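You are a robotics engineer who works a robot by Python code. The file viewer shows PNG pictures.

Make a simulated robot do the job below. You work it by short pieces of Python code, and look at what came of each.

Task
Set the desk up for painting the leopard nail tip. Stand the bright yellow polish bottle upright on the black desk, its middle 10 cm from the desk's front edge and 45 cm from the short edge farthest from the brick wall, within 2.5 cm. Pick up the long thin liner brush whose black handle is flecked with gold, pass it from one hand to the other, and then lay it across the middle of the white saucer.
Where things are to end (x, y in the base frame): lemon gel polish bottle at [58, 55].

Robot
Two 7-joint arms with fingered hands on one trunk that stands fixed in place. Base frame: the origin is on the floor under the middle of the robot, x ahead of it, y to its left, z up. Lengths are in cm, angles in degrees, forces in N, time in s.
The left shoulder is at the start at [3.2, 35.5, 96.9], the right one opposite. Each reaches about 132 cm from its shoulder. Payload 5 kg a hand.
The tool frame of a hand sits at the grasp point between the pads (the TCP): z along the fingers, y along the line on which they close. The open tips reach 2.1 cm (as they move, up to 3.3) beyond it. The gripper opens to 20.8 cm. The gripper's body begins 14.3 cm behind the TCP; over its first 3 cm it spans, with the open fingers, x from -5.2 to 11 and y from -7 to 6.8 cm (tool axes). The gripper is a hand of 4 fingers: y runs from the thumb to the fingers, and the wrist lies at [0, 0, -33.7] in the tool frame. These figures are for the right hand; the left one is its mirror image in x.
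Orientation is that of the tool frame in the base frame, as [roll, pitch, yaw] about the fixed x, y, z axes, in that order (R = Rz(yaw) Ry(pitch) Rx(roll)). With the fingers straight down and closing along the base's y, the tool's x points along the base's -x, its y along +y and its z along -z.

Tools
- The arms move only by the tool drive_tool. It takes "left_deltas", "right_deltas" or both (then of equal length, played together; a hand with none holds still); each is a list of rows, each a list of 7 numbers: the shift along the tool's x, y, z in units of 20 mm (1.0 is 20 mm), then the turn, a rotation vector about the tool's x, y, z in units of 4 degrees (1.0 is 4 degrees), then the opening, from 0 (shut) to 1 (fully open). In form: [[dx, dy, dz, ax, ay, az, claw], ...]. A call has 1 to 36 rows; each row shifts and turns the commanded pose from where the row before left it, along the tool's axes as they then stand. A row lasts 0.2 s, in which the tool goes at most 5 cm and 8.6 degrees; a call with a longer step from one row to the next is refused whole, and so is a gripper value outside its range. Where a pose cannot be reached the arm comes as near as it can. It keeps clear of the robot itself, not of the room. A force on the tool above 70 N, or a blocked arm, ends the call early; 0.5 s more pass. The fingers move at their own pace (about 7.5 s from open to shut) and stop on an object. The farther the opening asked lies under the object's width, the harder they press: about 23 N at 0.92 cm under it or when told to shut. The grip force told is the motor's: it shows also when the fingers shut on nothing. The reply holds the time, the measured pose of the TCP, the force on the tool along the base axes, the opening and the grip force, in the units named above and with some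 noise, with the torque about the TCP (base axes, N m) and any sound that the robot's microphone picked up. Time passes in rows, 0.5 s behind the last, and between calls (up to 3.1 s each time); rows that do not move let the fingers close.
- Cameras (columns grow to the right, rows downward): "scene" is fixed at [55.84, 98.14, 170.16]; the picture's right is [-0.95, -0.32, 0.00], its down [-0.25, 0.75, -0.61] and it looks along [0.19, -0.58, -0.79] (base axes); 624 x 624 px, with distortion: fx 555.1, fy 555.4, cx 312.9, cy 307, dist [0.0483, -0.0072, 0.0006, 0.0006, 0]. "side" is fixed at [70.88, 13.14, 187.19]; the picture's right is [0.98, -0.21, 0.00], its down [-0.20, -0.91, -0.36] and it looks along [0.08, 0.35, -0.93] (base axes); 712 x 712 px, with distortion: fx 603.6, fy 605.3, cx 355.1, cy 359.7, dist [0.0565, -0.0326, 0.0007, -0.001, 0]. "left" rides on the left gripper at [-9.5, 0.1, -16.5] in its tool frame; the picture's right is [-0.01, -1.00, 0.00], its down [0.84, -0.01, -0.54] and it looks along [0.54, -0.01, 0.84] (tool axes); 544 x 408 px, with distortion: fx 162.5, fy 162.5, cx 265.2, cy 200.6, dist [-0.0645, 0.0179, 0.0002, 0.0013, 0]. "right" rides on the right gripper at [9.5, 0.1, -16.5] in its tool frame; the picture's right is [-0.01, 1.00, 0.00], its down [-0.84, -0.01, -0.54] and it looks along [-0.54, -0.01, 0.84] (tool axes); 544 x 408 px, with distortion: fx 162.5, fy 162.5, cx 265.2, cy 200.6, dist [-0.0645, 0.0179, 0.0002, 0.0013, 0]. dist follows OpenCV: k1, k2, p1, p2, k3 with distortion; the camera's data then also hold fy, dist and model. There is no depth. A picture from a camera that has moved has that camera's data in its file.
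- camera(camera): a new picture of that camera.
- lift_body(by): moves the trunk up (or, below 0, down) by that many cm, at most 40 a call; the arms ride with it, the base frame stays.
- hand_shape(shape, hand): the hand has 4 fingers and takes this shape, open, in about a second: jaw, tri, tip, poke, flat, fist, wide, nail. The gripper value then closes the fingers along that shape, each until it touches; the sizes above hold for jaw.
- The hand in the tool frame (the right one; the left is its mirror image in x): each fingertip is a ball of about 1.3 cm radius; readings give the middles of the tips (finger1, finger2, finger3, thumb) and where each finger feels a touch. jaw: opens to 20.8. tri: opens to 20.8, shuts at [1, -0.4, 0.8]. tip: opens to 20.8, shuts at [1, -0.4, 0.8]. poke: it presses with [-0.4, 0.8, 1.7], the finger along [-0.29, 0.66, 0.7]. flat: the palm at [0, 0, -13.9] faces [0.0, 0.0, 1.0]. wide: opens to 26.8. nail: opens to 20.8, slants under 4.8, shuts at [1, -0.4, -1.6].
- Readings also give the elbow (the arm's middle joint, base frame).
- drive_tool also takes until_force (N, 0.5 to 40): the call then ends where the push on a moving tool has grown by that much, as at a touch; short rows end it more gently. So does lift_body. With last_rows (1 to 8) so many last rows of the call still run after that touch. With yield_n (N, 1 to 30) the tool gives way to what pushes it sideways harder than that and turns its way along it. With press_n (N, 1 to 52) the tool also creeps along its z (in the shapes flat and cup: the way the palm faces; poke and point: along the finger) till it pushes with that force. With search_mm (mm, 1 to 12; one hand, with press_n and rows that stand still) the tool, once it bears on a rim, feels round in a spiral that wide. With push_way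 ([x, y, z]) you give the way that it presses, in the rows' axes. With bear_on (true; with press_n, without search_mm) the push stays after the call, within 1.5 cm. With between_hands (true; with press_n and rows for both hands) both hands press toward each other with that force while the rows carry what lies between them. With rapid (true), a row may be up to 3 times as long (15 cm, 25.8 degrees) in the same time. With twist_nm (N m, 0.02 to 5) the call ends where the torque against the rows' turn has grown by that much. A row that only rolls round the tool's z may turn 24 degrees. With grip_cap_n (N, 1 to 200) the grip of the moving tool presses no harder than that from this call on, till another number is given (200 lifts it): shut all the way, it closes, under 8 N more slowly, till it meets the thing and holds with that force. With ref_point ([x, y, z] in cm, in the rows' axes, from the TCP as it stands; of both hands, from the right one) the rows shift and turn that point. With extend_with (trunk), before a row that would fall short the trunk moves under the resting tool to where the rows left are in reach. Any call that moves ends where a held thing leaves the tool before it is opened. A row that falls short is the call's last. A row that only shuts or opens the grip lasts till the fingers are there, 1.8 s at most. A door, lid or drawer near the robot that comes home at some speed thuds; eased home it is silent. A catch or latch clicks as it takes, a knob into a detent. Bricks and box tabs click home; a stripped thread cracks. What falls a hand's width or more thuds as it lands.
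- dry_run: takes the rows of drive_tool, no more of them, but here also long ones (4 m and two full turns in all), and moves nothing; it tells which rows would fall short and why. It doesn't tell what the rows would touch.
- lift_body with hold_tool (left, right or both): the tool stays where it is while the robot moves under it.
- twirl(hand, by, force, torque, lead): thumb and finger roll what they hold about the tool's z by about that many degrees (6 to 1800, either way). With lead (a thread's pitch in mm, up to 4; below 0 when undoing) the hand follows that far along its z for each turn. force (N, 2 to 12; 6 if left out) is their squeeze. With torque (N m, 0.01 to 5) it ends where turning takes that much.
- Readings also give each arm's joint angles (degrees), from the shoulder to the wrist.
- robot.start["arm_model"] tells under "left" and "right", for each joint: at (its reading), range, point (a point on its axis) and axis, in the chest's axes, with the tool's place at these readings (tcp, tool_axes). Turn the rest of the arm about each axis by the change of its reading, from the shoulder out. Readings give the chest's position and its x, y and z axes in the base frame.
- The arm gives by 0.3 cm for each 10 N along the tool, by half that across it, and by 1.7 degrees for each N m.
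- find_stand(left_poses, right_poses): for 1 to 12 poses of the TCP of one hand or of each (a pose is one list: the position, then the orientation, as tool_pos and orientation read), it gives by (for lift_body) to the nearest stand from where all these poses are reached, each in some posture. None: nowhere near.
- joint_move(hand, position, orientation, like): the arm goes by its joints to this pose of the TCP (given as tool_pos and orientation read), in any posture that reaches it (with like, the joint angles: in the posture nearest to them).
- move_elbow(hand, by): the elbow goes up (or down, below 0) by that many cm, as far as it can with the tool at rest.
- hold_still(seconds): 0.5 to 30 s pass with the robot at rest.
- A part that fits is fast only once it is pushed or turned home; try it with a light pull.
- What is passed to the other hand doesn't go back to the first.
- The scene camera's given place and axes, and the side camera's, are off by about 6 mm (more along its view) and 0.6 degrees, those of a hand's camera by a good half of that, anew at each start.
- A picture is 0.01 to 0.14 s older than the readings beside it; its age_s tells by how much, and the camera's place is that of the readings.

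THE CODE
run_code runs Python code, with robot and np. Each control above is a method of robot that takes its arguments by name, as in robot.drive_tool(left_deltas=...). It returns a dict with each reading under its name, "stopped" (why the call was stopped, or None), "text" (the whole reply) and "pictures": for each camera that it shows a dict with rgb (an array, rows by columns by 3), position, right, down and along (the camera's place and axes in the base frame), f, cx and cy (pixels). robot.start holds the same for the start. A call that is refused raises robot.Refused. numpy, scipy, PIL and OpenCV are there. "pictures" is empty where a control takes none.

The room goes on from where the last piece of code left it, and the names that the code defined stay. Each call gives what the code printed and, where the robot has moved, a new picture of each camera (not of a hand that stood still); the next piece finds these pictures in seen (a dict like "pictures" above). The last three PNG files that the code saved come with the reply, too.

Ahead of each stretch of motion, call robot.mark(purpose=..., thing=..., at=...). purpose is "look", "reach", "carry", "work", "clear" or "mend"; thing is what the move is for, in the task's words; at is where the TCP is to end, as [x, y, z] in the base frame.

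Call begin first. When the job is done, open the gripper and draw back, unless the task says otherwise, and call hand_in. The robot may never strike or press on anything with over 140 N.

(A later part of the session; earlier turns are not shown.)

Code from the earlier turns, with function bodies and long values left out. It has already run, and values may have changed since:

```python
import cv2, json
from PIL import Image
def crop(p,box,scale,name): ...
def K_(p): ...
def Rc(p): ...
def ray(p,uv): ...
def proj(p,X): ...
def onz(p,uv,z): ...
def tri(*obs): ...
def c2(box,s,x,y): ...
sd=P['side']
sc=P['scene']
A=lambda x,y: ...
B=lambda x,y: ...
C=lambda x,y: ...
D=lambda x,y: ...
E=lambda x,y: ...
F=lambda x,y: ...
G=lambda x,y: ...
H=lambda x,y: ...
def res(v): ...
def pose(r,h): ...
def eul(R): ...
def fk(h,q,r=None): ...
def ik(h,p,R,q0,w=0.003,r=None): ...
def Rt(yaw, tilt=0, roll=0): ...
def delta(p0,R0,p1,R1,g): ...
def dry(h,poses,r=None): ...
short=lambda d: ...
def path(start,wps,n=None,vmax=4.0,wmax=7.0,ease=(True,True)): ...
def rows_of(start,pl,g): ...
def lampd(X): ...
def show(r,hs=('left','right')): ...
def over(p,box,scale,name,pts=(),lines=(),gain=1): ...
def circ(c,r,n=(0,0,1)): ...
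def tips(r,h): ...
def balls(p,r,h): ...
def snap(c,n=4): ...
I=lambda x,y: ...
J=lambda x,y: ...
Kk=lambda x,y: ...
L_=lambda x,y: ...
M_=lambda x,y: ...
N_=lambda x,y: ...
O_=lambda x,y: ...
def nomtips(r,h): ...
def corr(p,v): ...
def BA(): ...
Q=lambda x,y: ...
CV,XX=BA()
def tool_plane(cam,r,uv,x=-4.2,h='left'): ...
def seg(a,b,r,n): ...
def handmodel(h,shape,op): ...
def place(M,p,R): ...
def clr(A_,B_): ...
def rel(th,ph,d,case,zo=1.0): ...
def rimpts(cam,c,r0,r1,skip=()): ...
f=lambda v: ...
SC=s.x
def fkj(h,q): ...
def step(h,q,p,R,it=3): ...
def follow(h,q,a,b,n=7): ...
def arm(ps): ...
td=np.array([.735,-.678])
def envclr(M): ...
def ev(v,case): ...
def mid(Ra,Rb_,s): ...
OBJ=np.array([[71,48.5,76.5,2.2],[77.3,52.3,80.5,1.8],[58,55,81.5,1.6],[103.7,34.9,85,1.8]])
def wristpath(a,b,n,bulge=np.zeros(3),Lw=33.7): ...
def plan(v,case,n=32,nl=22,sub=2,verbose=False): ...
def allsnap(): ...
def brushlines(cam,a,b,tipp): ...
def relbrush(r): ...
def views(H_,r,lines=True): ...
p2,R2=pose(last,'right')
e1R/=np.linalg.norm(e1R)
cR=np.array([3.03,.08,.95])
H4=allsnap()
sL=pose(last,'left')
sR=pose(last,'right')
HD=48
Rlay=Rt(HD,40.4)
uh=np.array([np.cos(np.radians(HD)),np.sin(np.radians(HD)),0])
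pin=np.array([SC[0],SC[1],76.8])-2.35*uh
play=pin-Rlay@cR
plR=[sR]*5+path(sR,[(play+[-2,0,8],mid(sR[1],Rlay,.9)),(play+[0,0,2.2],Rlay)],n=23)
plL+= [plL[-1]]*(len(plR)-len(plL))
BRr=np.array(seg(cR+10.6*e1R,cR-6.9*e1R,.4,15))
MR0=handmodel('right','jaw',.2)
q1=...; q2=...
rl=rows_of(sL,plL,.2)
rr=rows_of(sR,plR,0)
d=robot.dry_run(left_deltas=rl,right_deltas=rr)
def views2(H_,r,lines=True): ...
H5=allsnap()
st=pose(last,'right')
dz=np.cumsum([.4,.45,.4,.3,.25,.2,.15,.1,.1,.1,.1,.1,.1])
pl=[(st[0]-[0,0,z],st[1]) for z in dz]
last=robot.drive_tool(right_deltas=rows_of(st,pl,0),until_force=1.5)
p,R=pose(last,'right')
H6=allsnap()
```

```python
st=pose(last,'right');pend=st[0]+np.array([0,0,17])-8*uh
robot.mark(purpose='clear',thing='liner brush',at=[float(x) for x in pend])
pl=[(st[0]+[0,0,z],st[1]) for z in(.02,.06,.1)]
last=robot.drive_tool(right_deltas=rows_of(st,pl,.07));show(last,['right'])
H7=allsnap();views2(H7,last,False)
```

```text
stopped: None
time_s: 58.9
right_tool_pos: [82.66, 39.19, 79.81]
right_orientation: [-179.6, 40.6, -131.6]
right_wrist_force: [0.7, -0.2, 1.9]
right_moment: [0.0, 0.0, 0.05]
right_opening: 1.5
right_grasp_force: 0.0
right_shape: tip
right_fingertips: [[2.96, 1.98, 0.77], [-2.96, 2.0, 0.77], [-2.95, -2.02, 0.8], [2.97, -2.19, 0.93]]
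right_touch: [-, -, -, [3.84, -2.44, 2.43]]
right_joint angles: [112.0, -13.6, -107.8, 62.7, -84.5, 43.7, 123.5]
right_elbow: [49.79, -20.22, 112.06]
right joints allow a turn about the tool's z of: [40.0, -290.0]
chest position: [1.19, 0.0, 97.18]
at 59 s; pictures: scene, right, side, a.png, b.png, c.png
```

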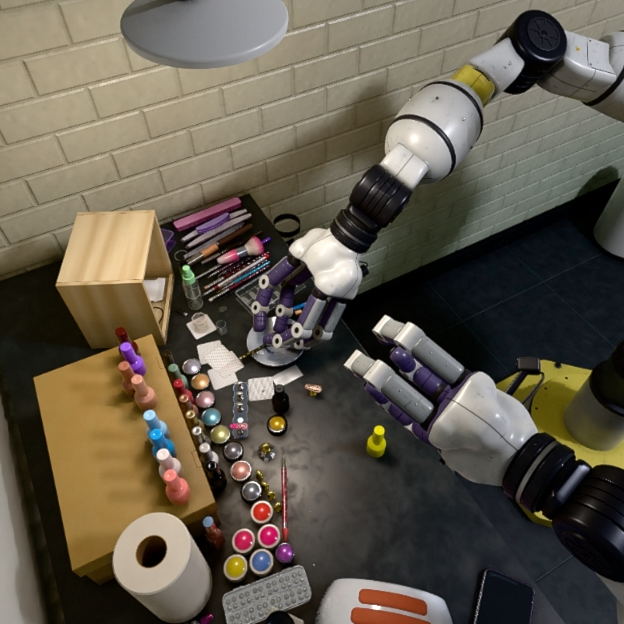

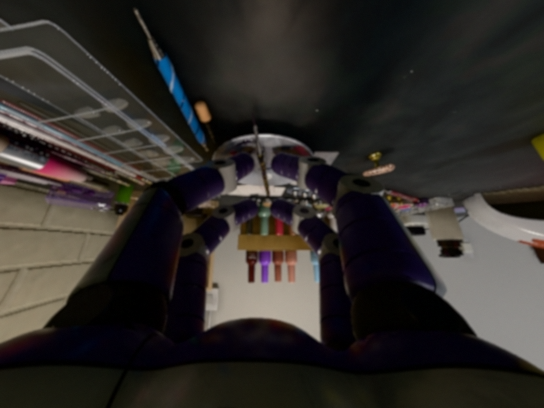

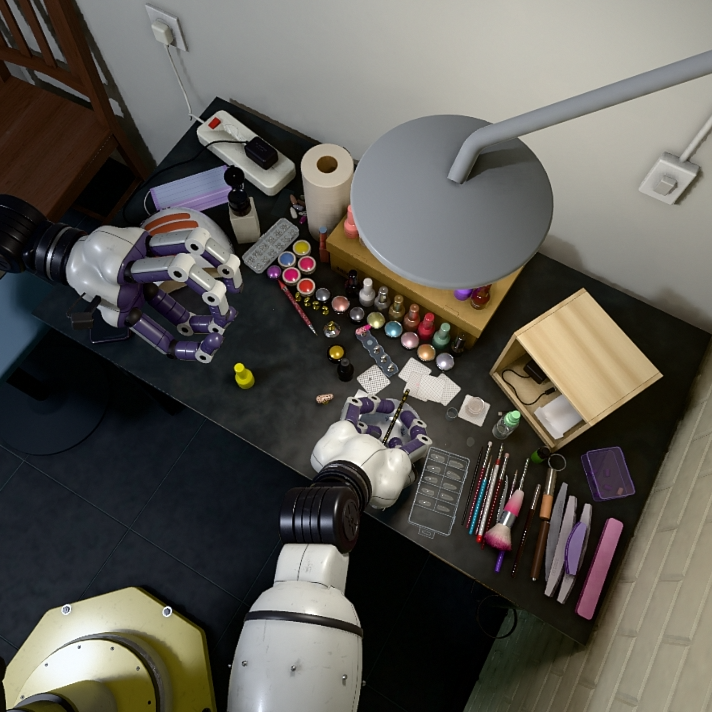

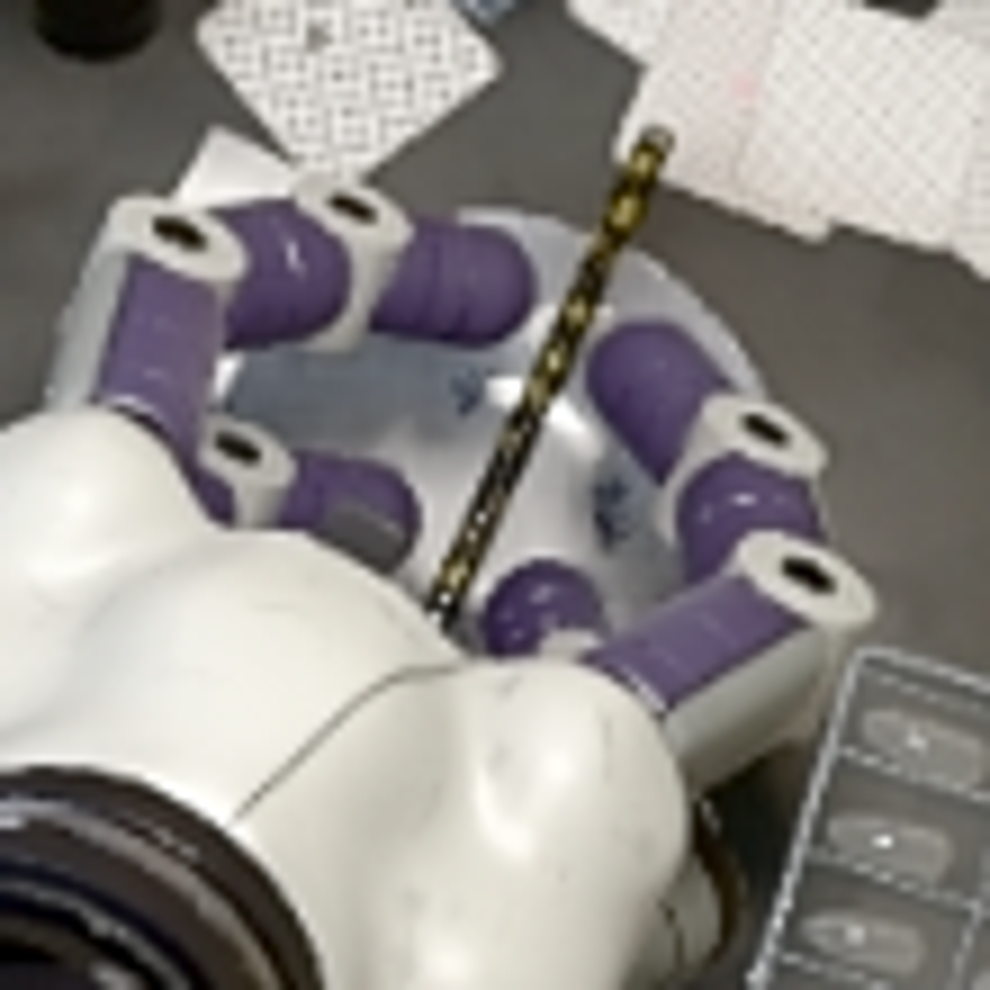

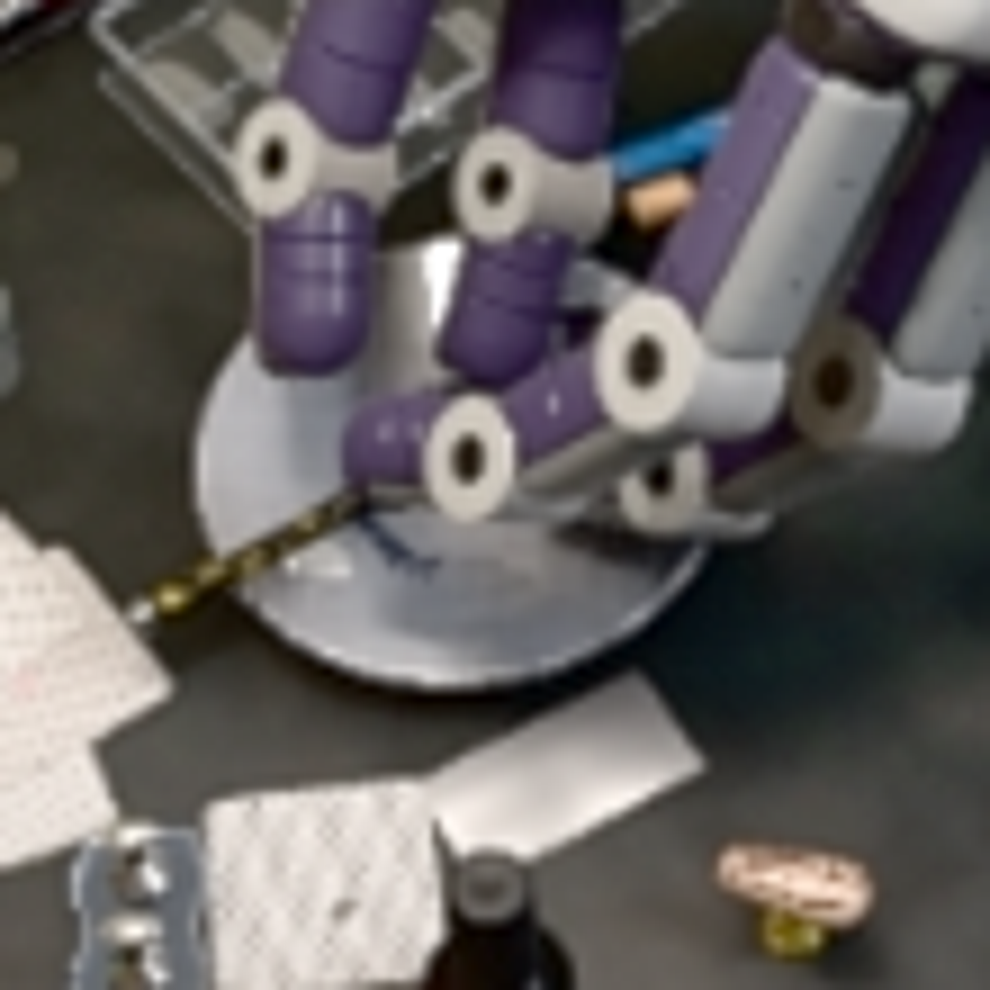

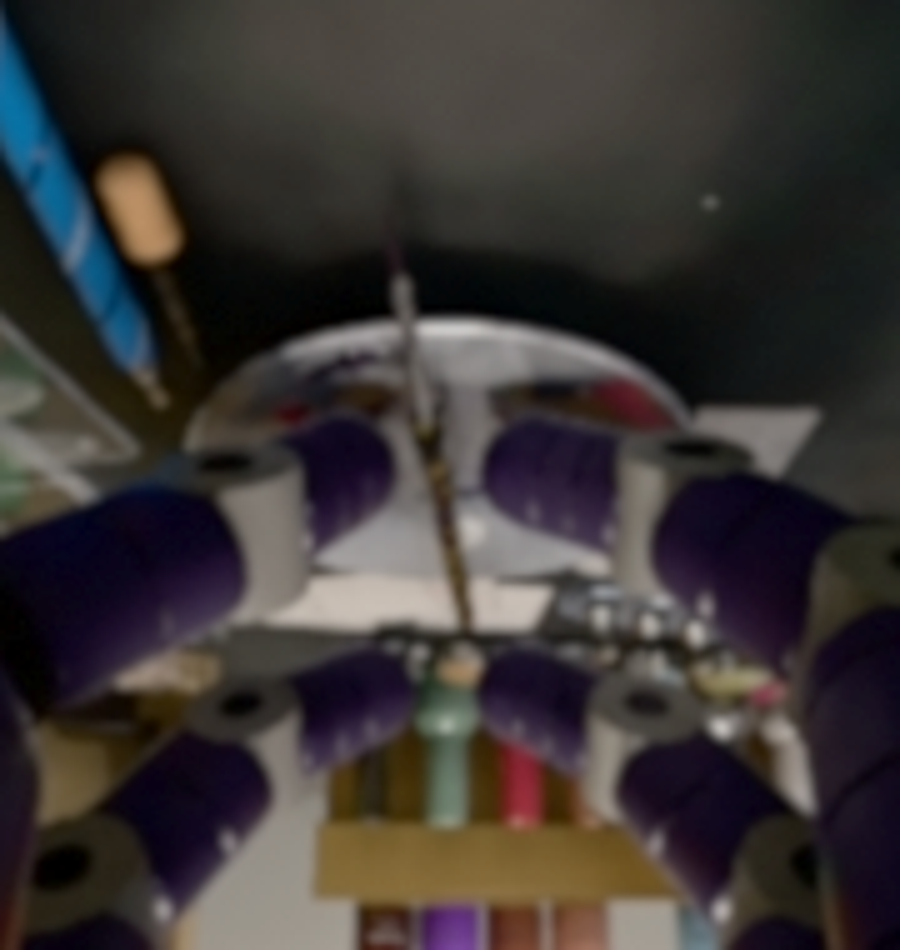

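```python
st=pose(last,'right')
pl=[(st[0]+[0,0,z],st[1]) for z in(.15,.45,1.0,1.9,3.2)]
pl+=path(pl[-1],[(st[0]+[0,0,7]-1*uh,st[1]),(st[0]+[0,0,19]-14*uh,st[1])],n=11,ease=(False,True))
rows=rows_of(st,pl,[.07]*7+[.3]*9);d=robot.dry_run(right_deltas=rows);print(short(d),pl[-1][0])
robot.mark(purpose='clear',thing='liner brush',at=[float(x) for x in pl[-1][0]])
if 'every row' in d['text']:
    last=robot.drive_tool(right_deltas=rows);show(last,['right'])
H8=allsnap()
over(H8['side'],(335,375,445,485),9,'a.png');over(H8['scene'],(225,290,335,400),9,'b.png')
over(H8['side'],(215,345,275,405),14,'c.png')
```

```text
every row is in reach [73.29 28.79 98.81]
stopped: None
time_s: 62.5
right_tool_pos: [73.23, 28.69, 98.98]
right_orientation: [-179.7, 40.9, -131.6]
right_wrist_force: [-0.6, -0.1, 0.6]
right_moment: [0.0, -0.05, 0.01]
right_opening: 6.07
right_grasp_force: 0.1
right_shape: tip
right_fingertips: [[2.89, 4.43, 0.84], [-2.89, 4.41, 0.78], [-2.85, -4.37, 0.82], [2.96, -4.29, 0.87]]
right_joint angles: [127.3, 1.3, -100.2, 83.7, -79.2, 51.8, 129.1]
right_elbow: [45.52, -33.03, 125.37]
right joints allow a turn about the tool's z of: [80.0, -300.0]
chest position: [1.26, -0.06, 97.26]
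at 62 s; pictures: scene, right, side, a.png, b.png, c.png
```

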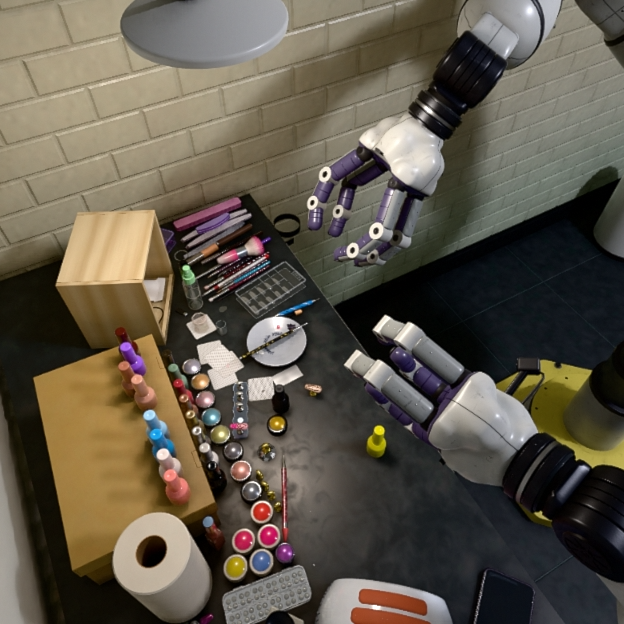

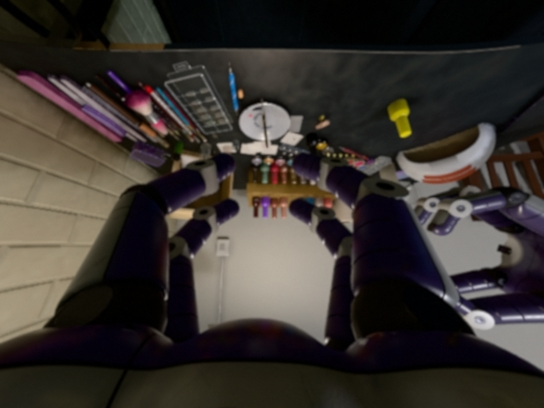

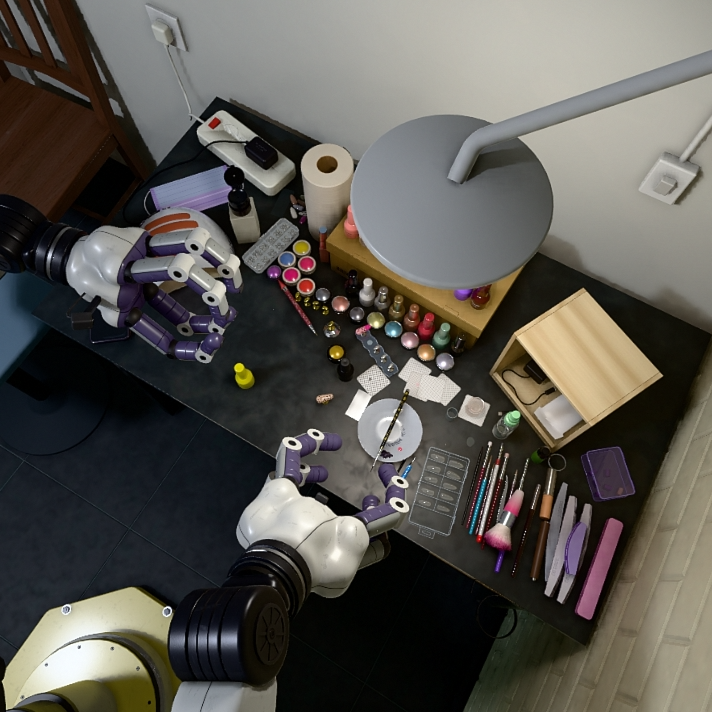

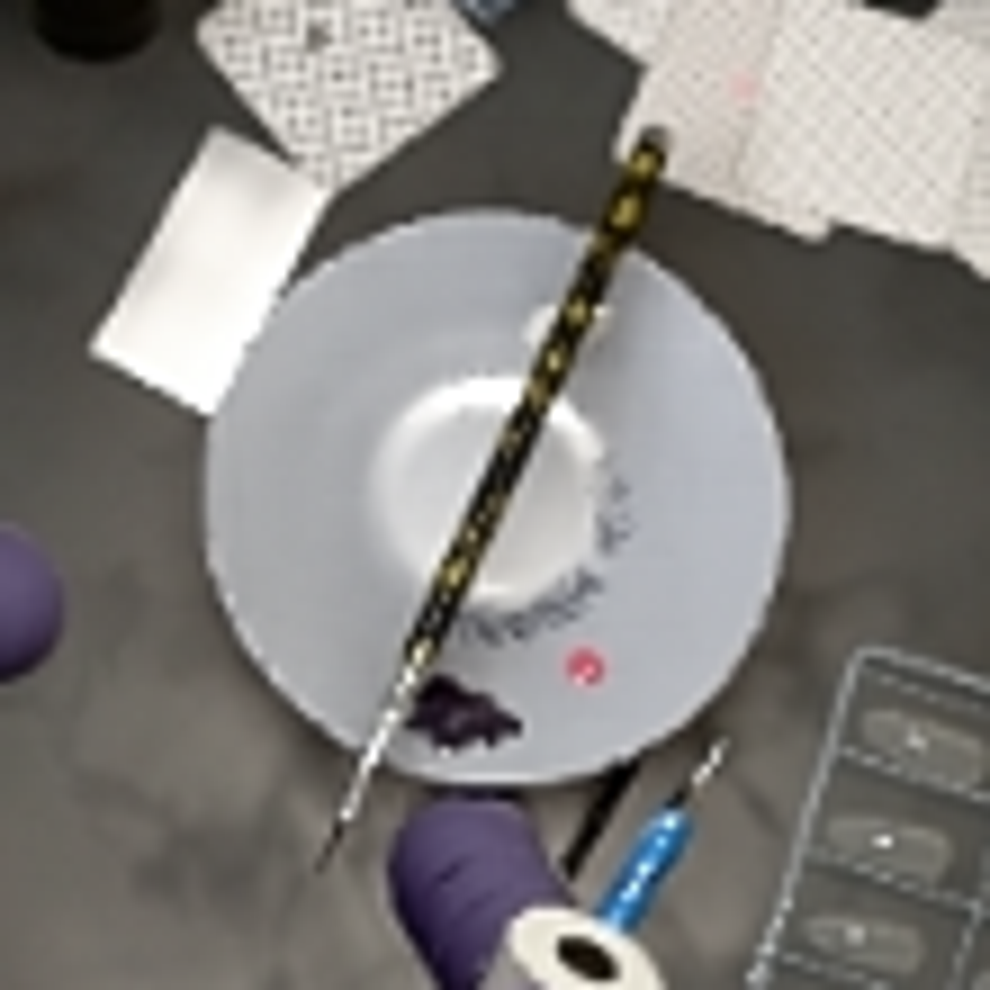

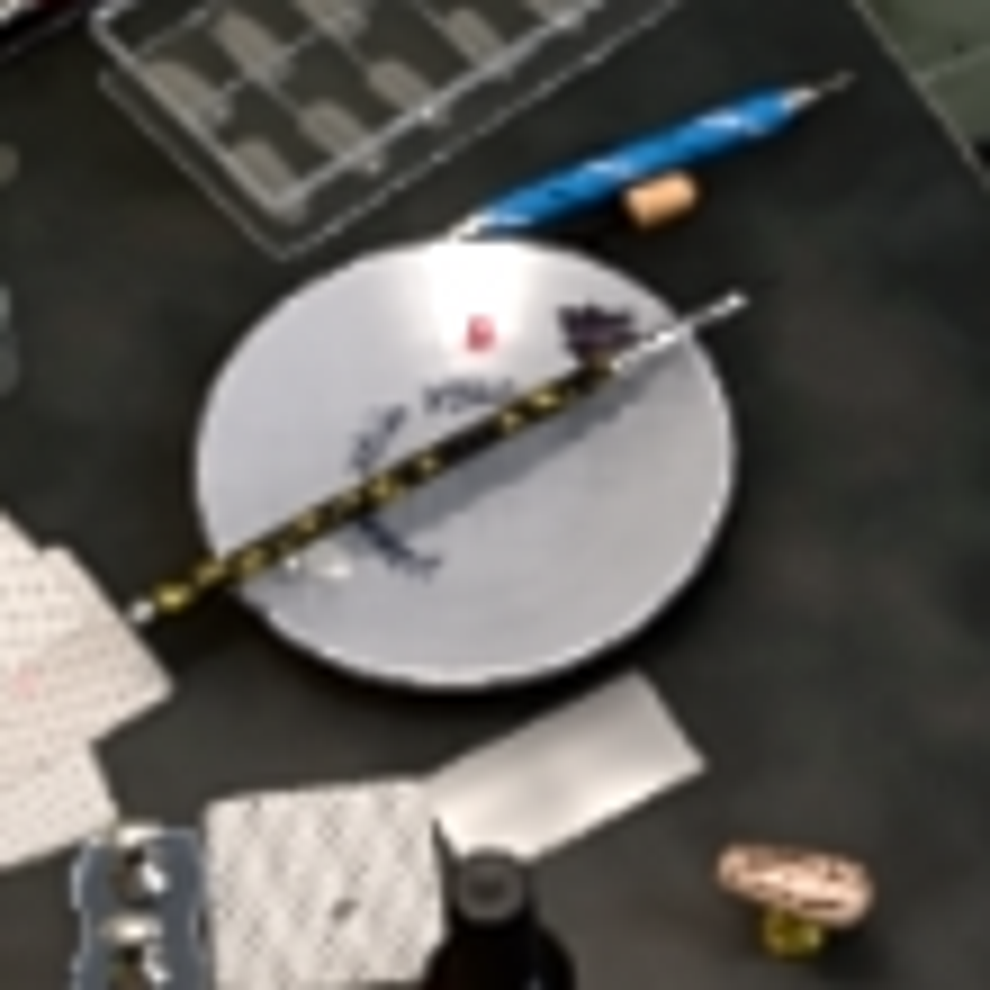

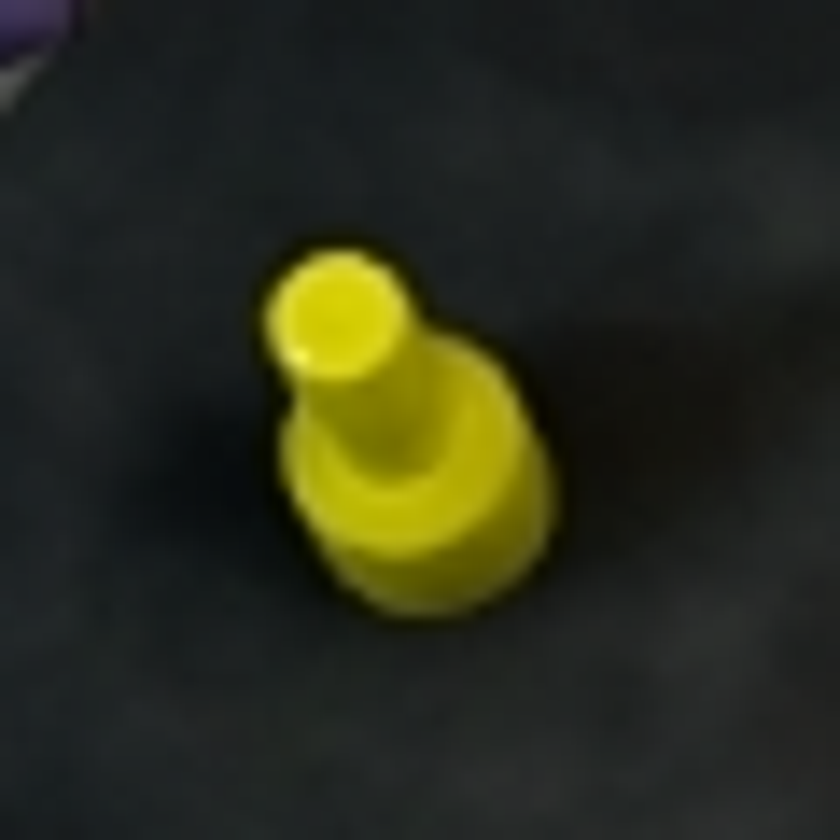

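```python
s_=corr(H8['side'],CV['side']);c_=corr(H8['scene'],CV['scene'])
X,e=tri((s_,c2((215,345),14,338,316)),(c_,c2((280,290),6,595,842)));print('cap top',X,e,'base',onz(s_,c2((215,345),14,437,500),74.9))
a=onz(s_,c2((0,80),3,95,700),74.9);b=onz(s_,(444,559),74.9);t=(b-a)/np.linalg.norm(b-a);print('along, in',(X-a)@t,(X-a)@np.array([-t[1],t[0],0]))
Z=lambda x,y:c2((335,375),9,x,y)
c=onz(s_,Z(497,497),76.2);b0=onz(s_,Z(656,128),76.6);b1=onz(s_,Z(318,868),76.5);u=(b1-b0)/np.linalg.norm(b1-b0);print('saucer',c,SC[:2],'brush off centre',np.cross(u,c-b0)[2],(c-b0)@u)
ims=[]
for nm,p0 in(('side',sd),('scene',sc)):
    g=lambda p:cv2.cvtColor(p['rgb'],cv2.COLOR_RGB2GRAY);A0=g(p0);A1=g(H8[nm]);Image.fromarray(np.dstack([A0,A1,A1])).resize((1100,1100),Image.BICUBIC).save(nm+'_diff.png')
```

```text
cap top [57.98 55.01 82.44] [0.04, 0.04] base [57.98 55.01 74.9 ]
along, in 44.98903123853139 9.774626166866117
saucer [83.1  39.14 76.2 ] [83.02 39.57] brush off centre 0.16504821059881003 8.69316279805388
at 62 s; pictures: side_diff.png, scene_diff.png
```

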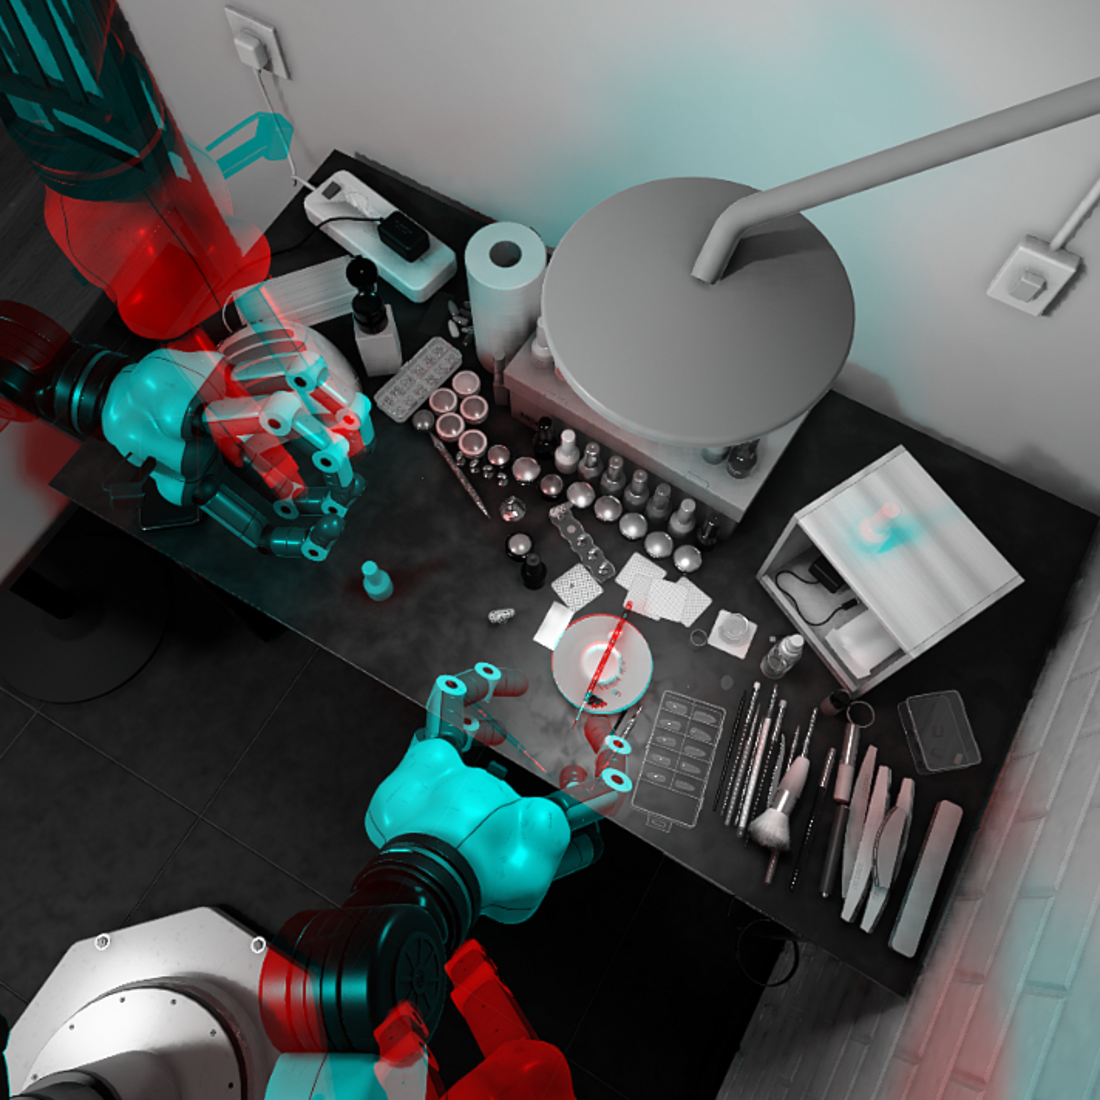

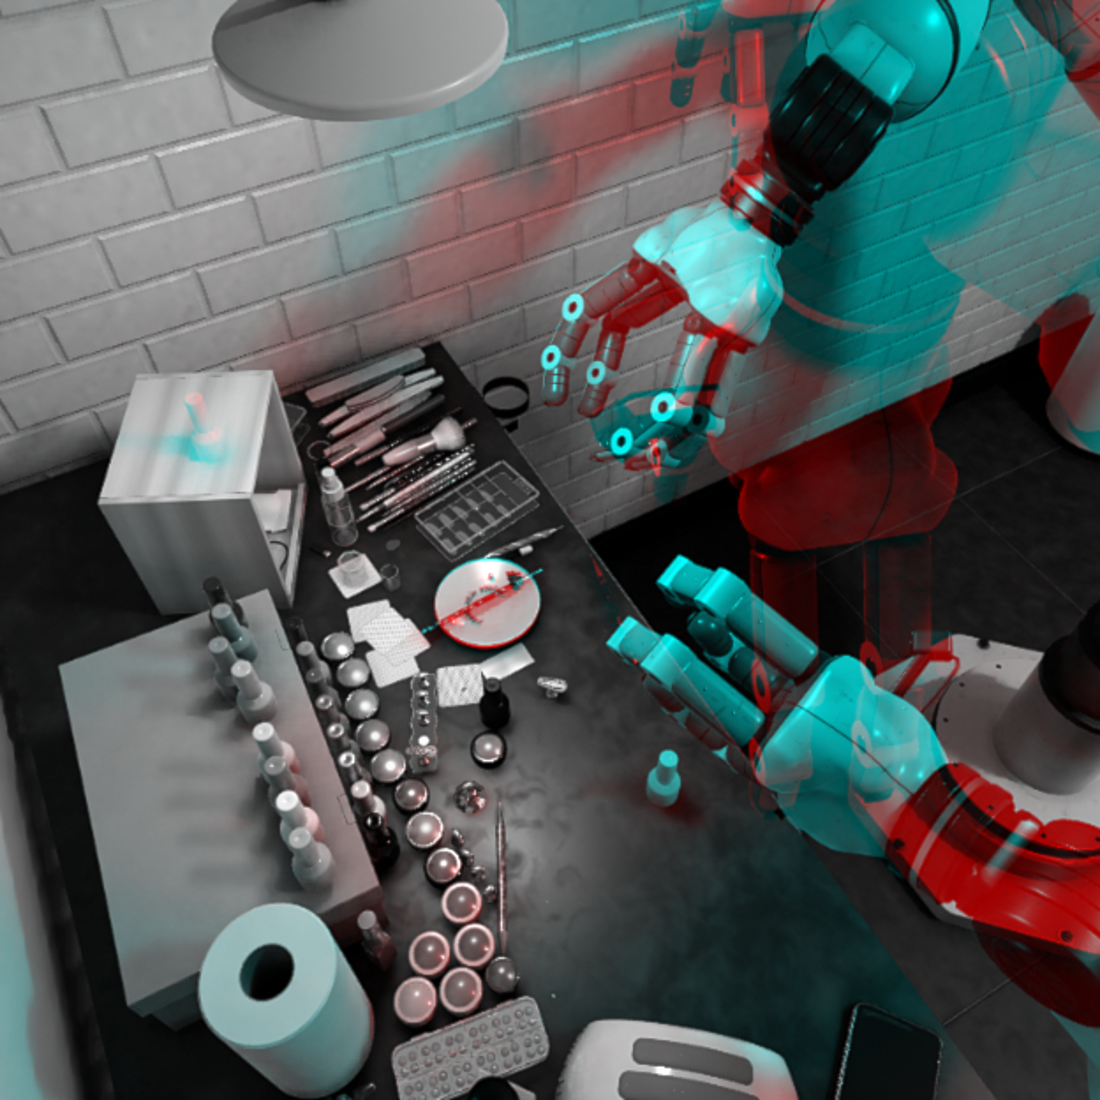

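Request:
hand_in()

```text
Handed in.
```

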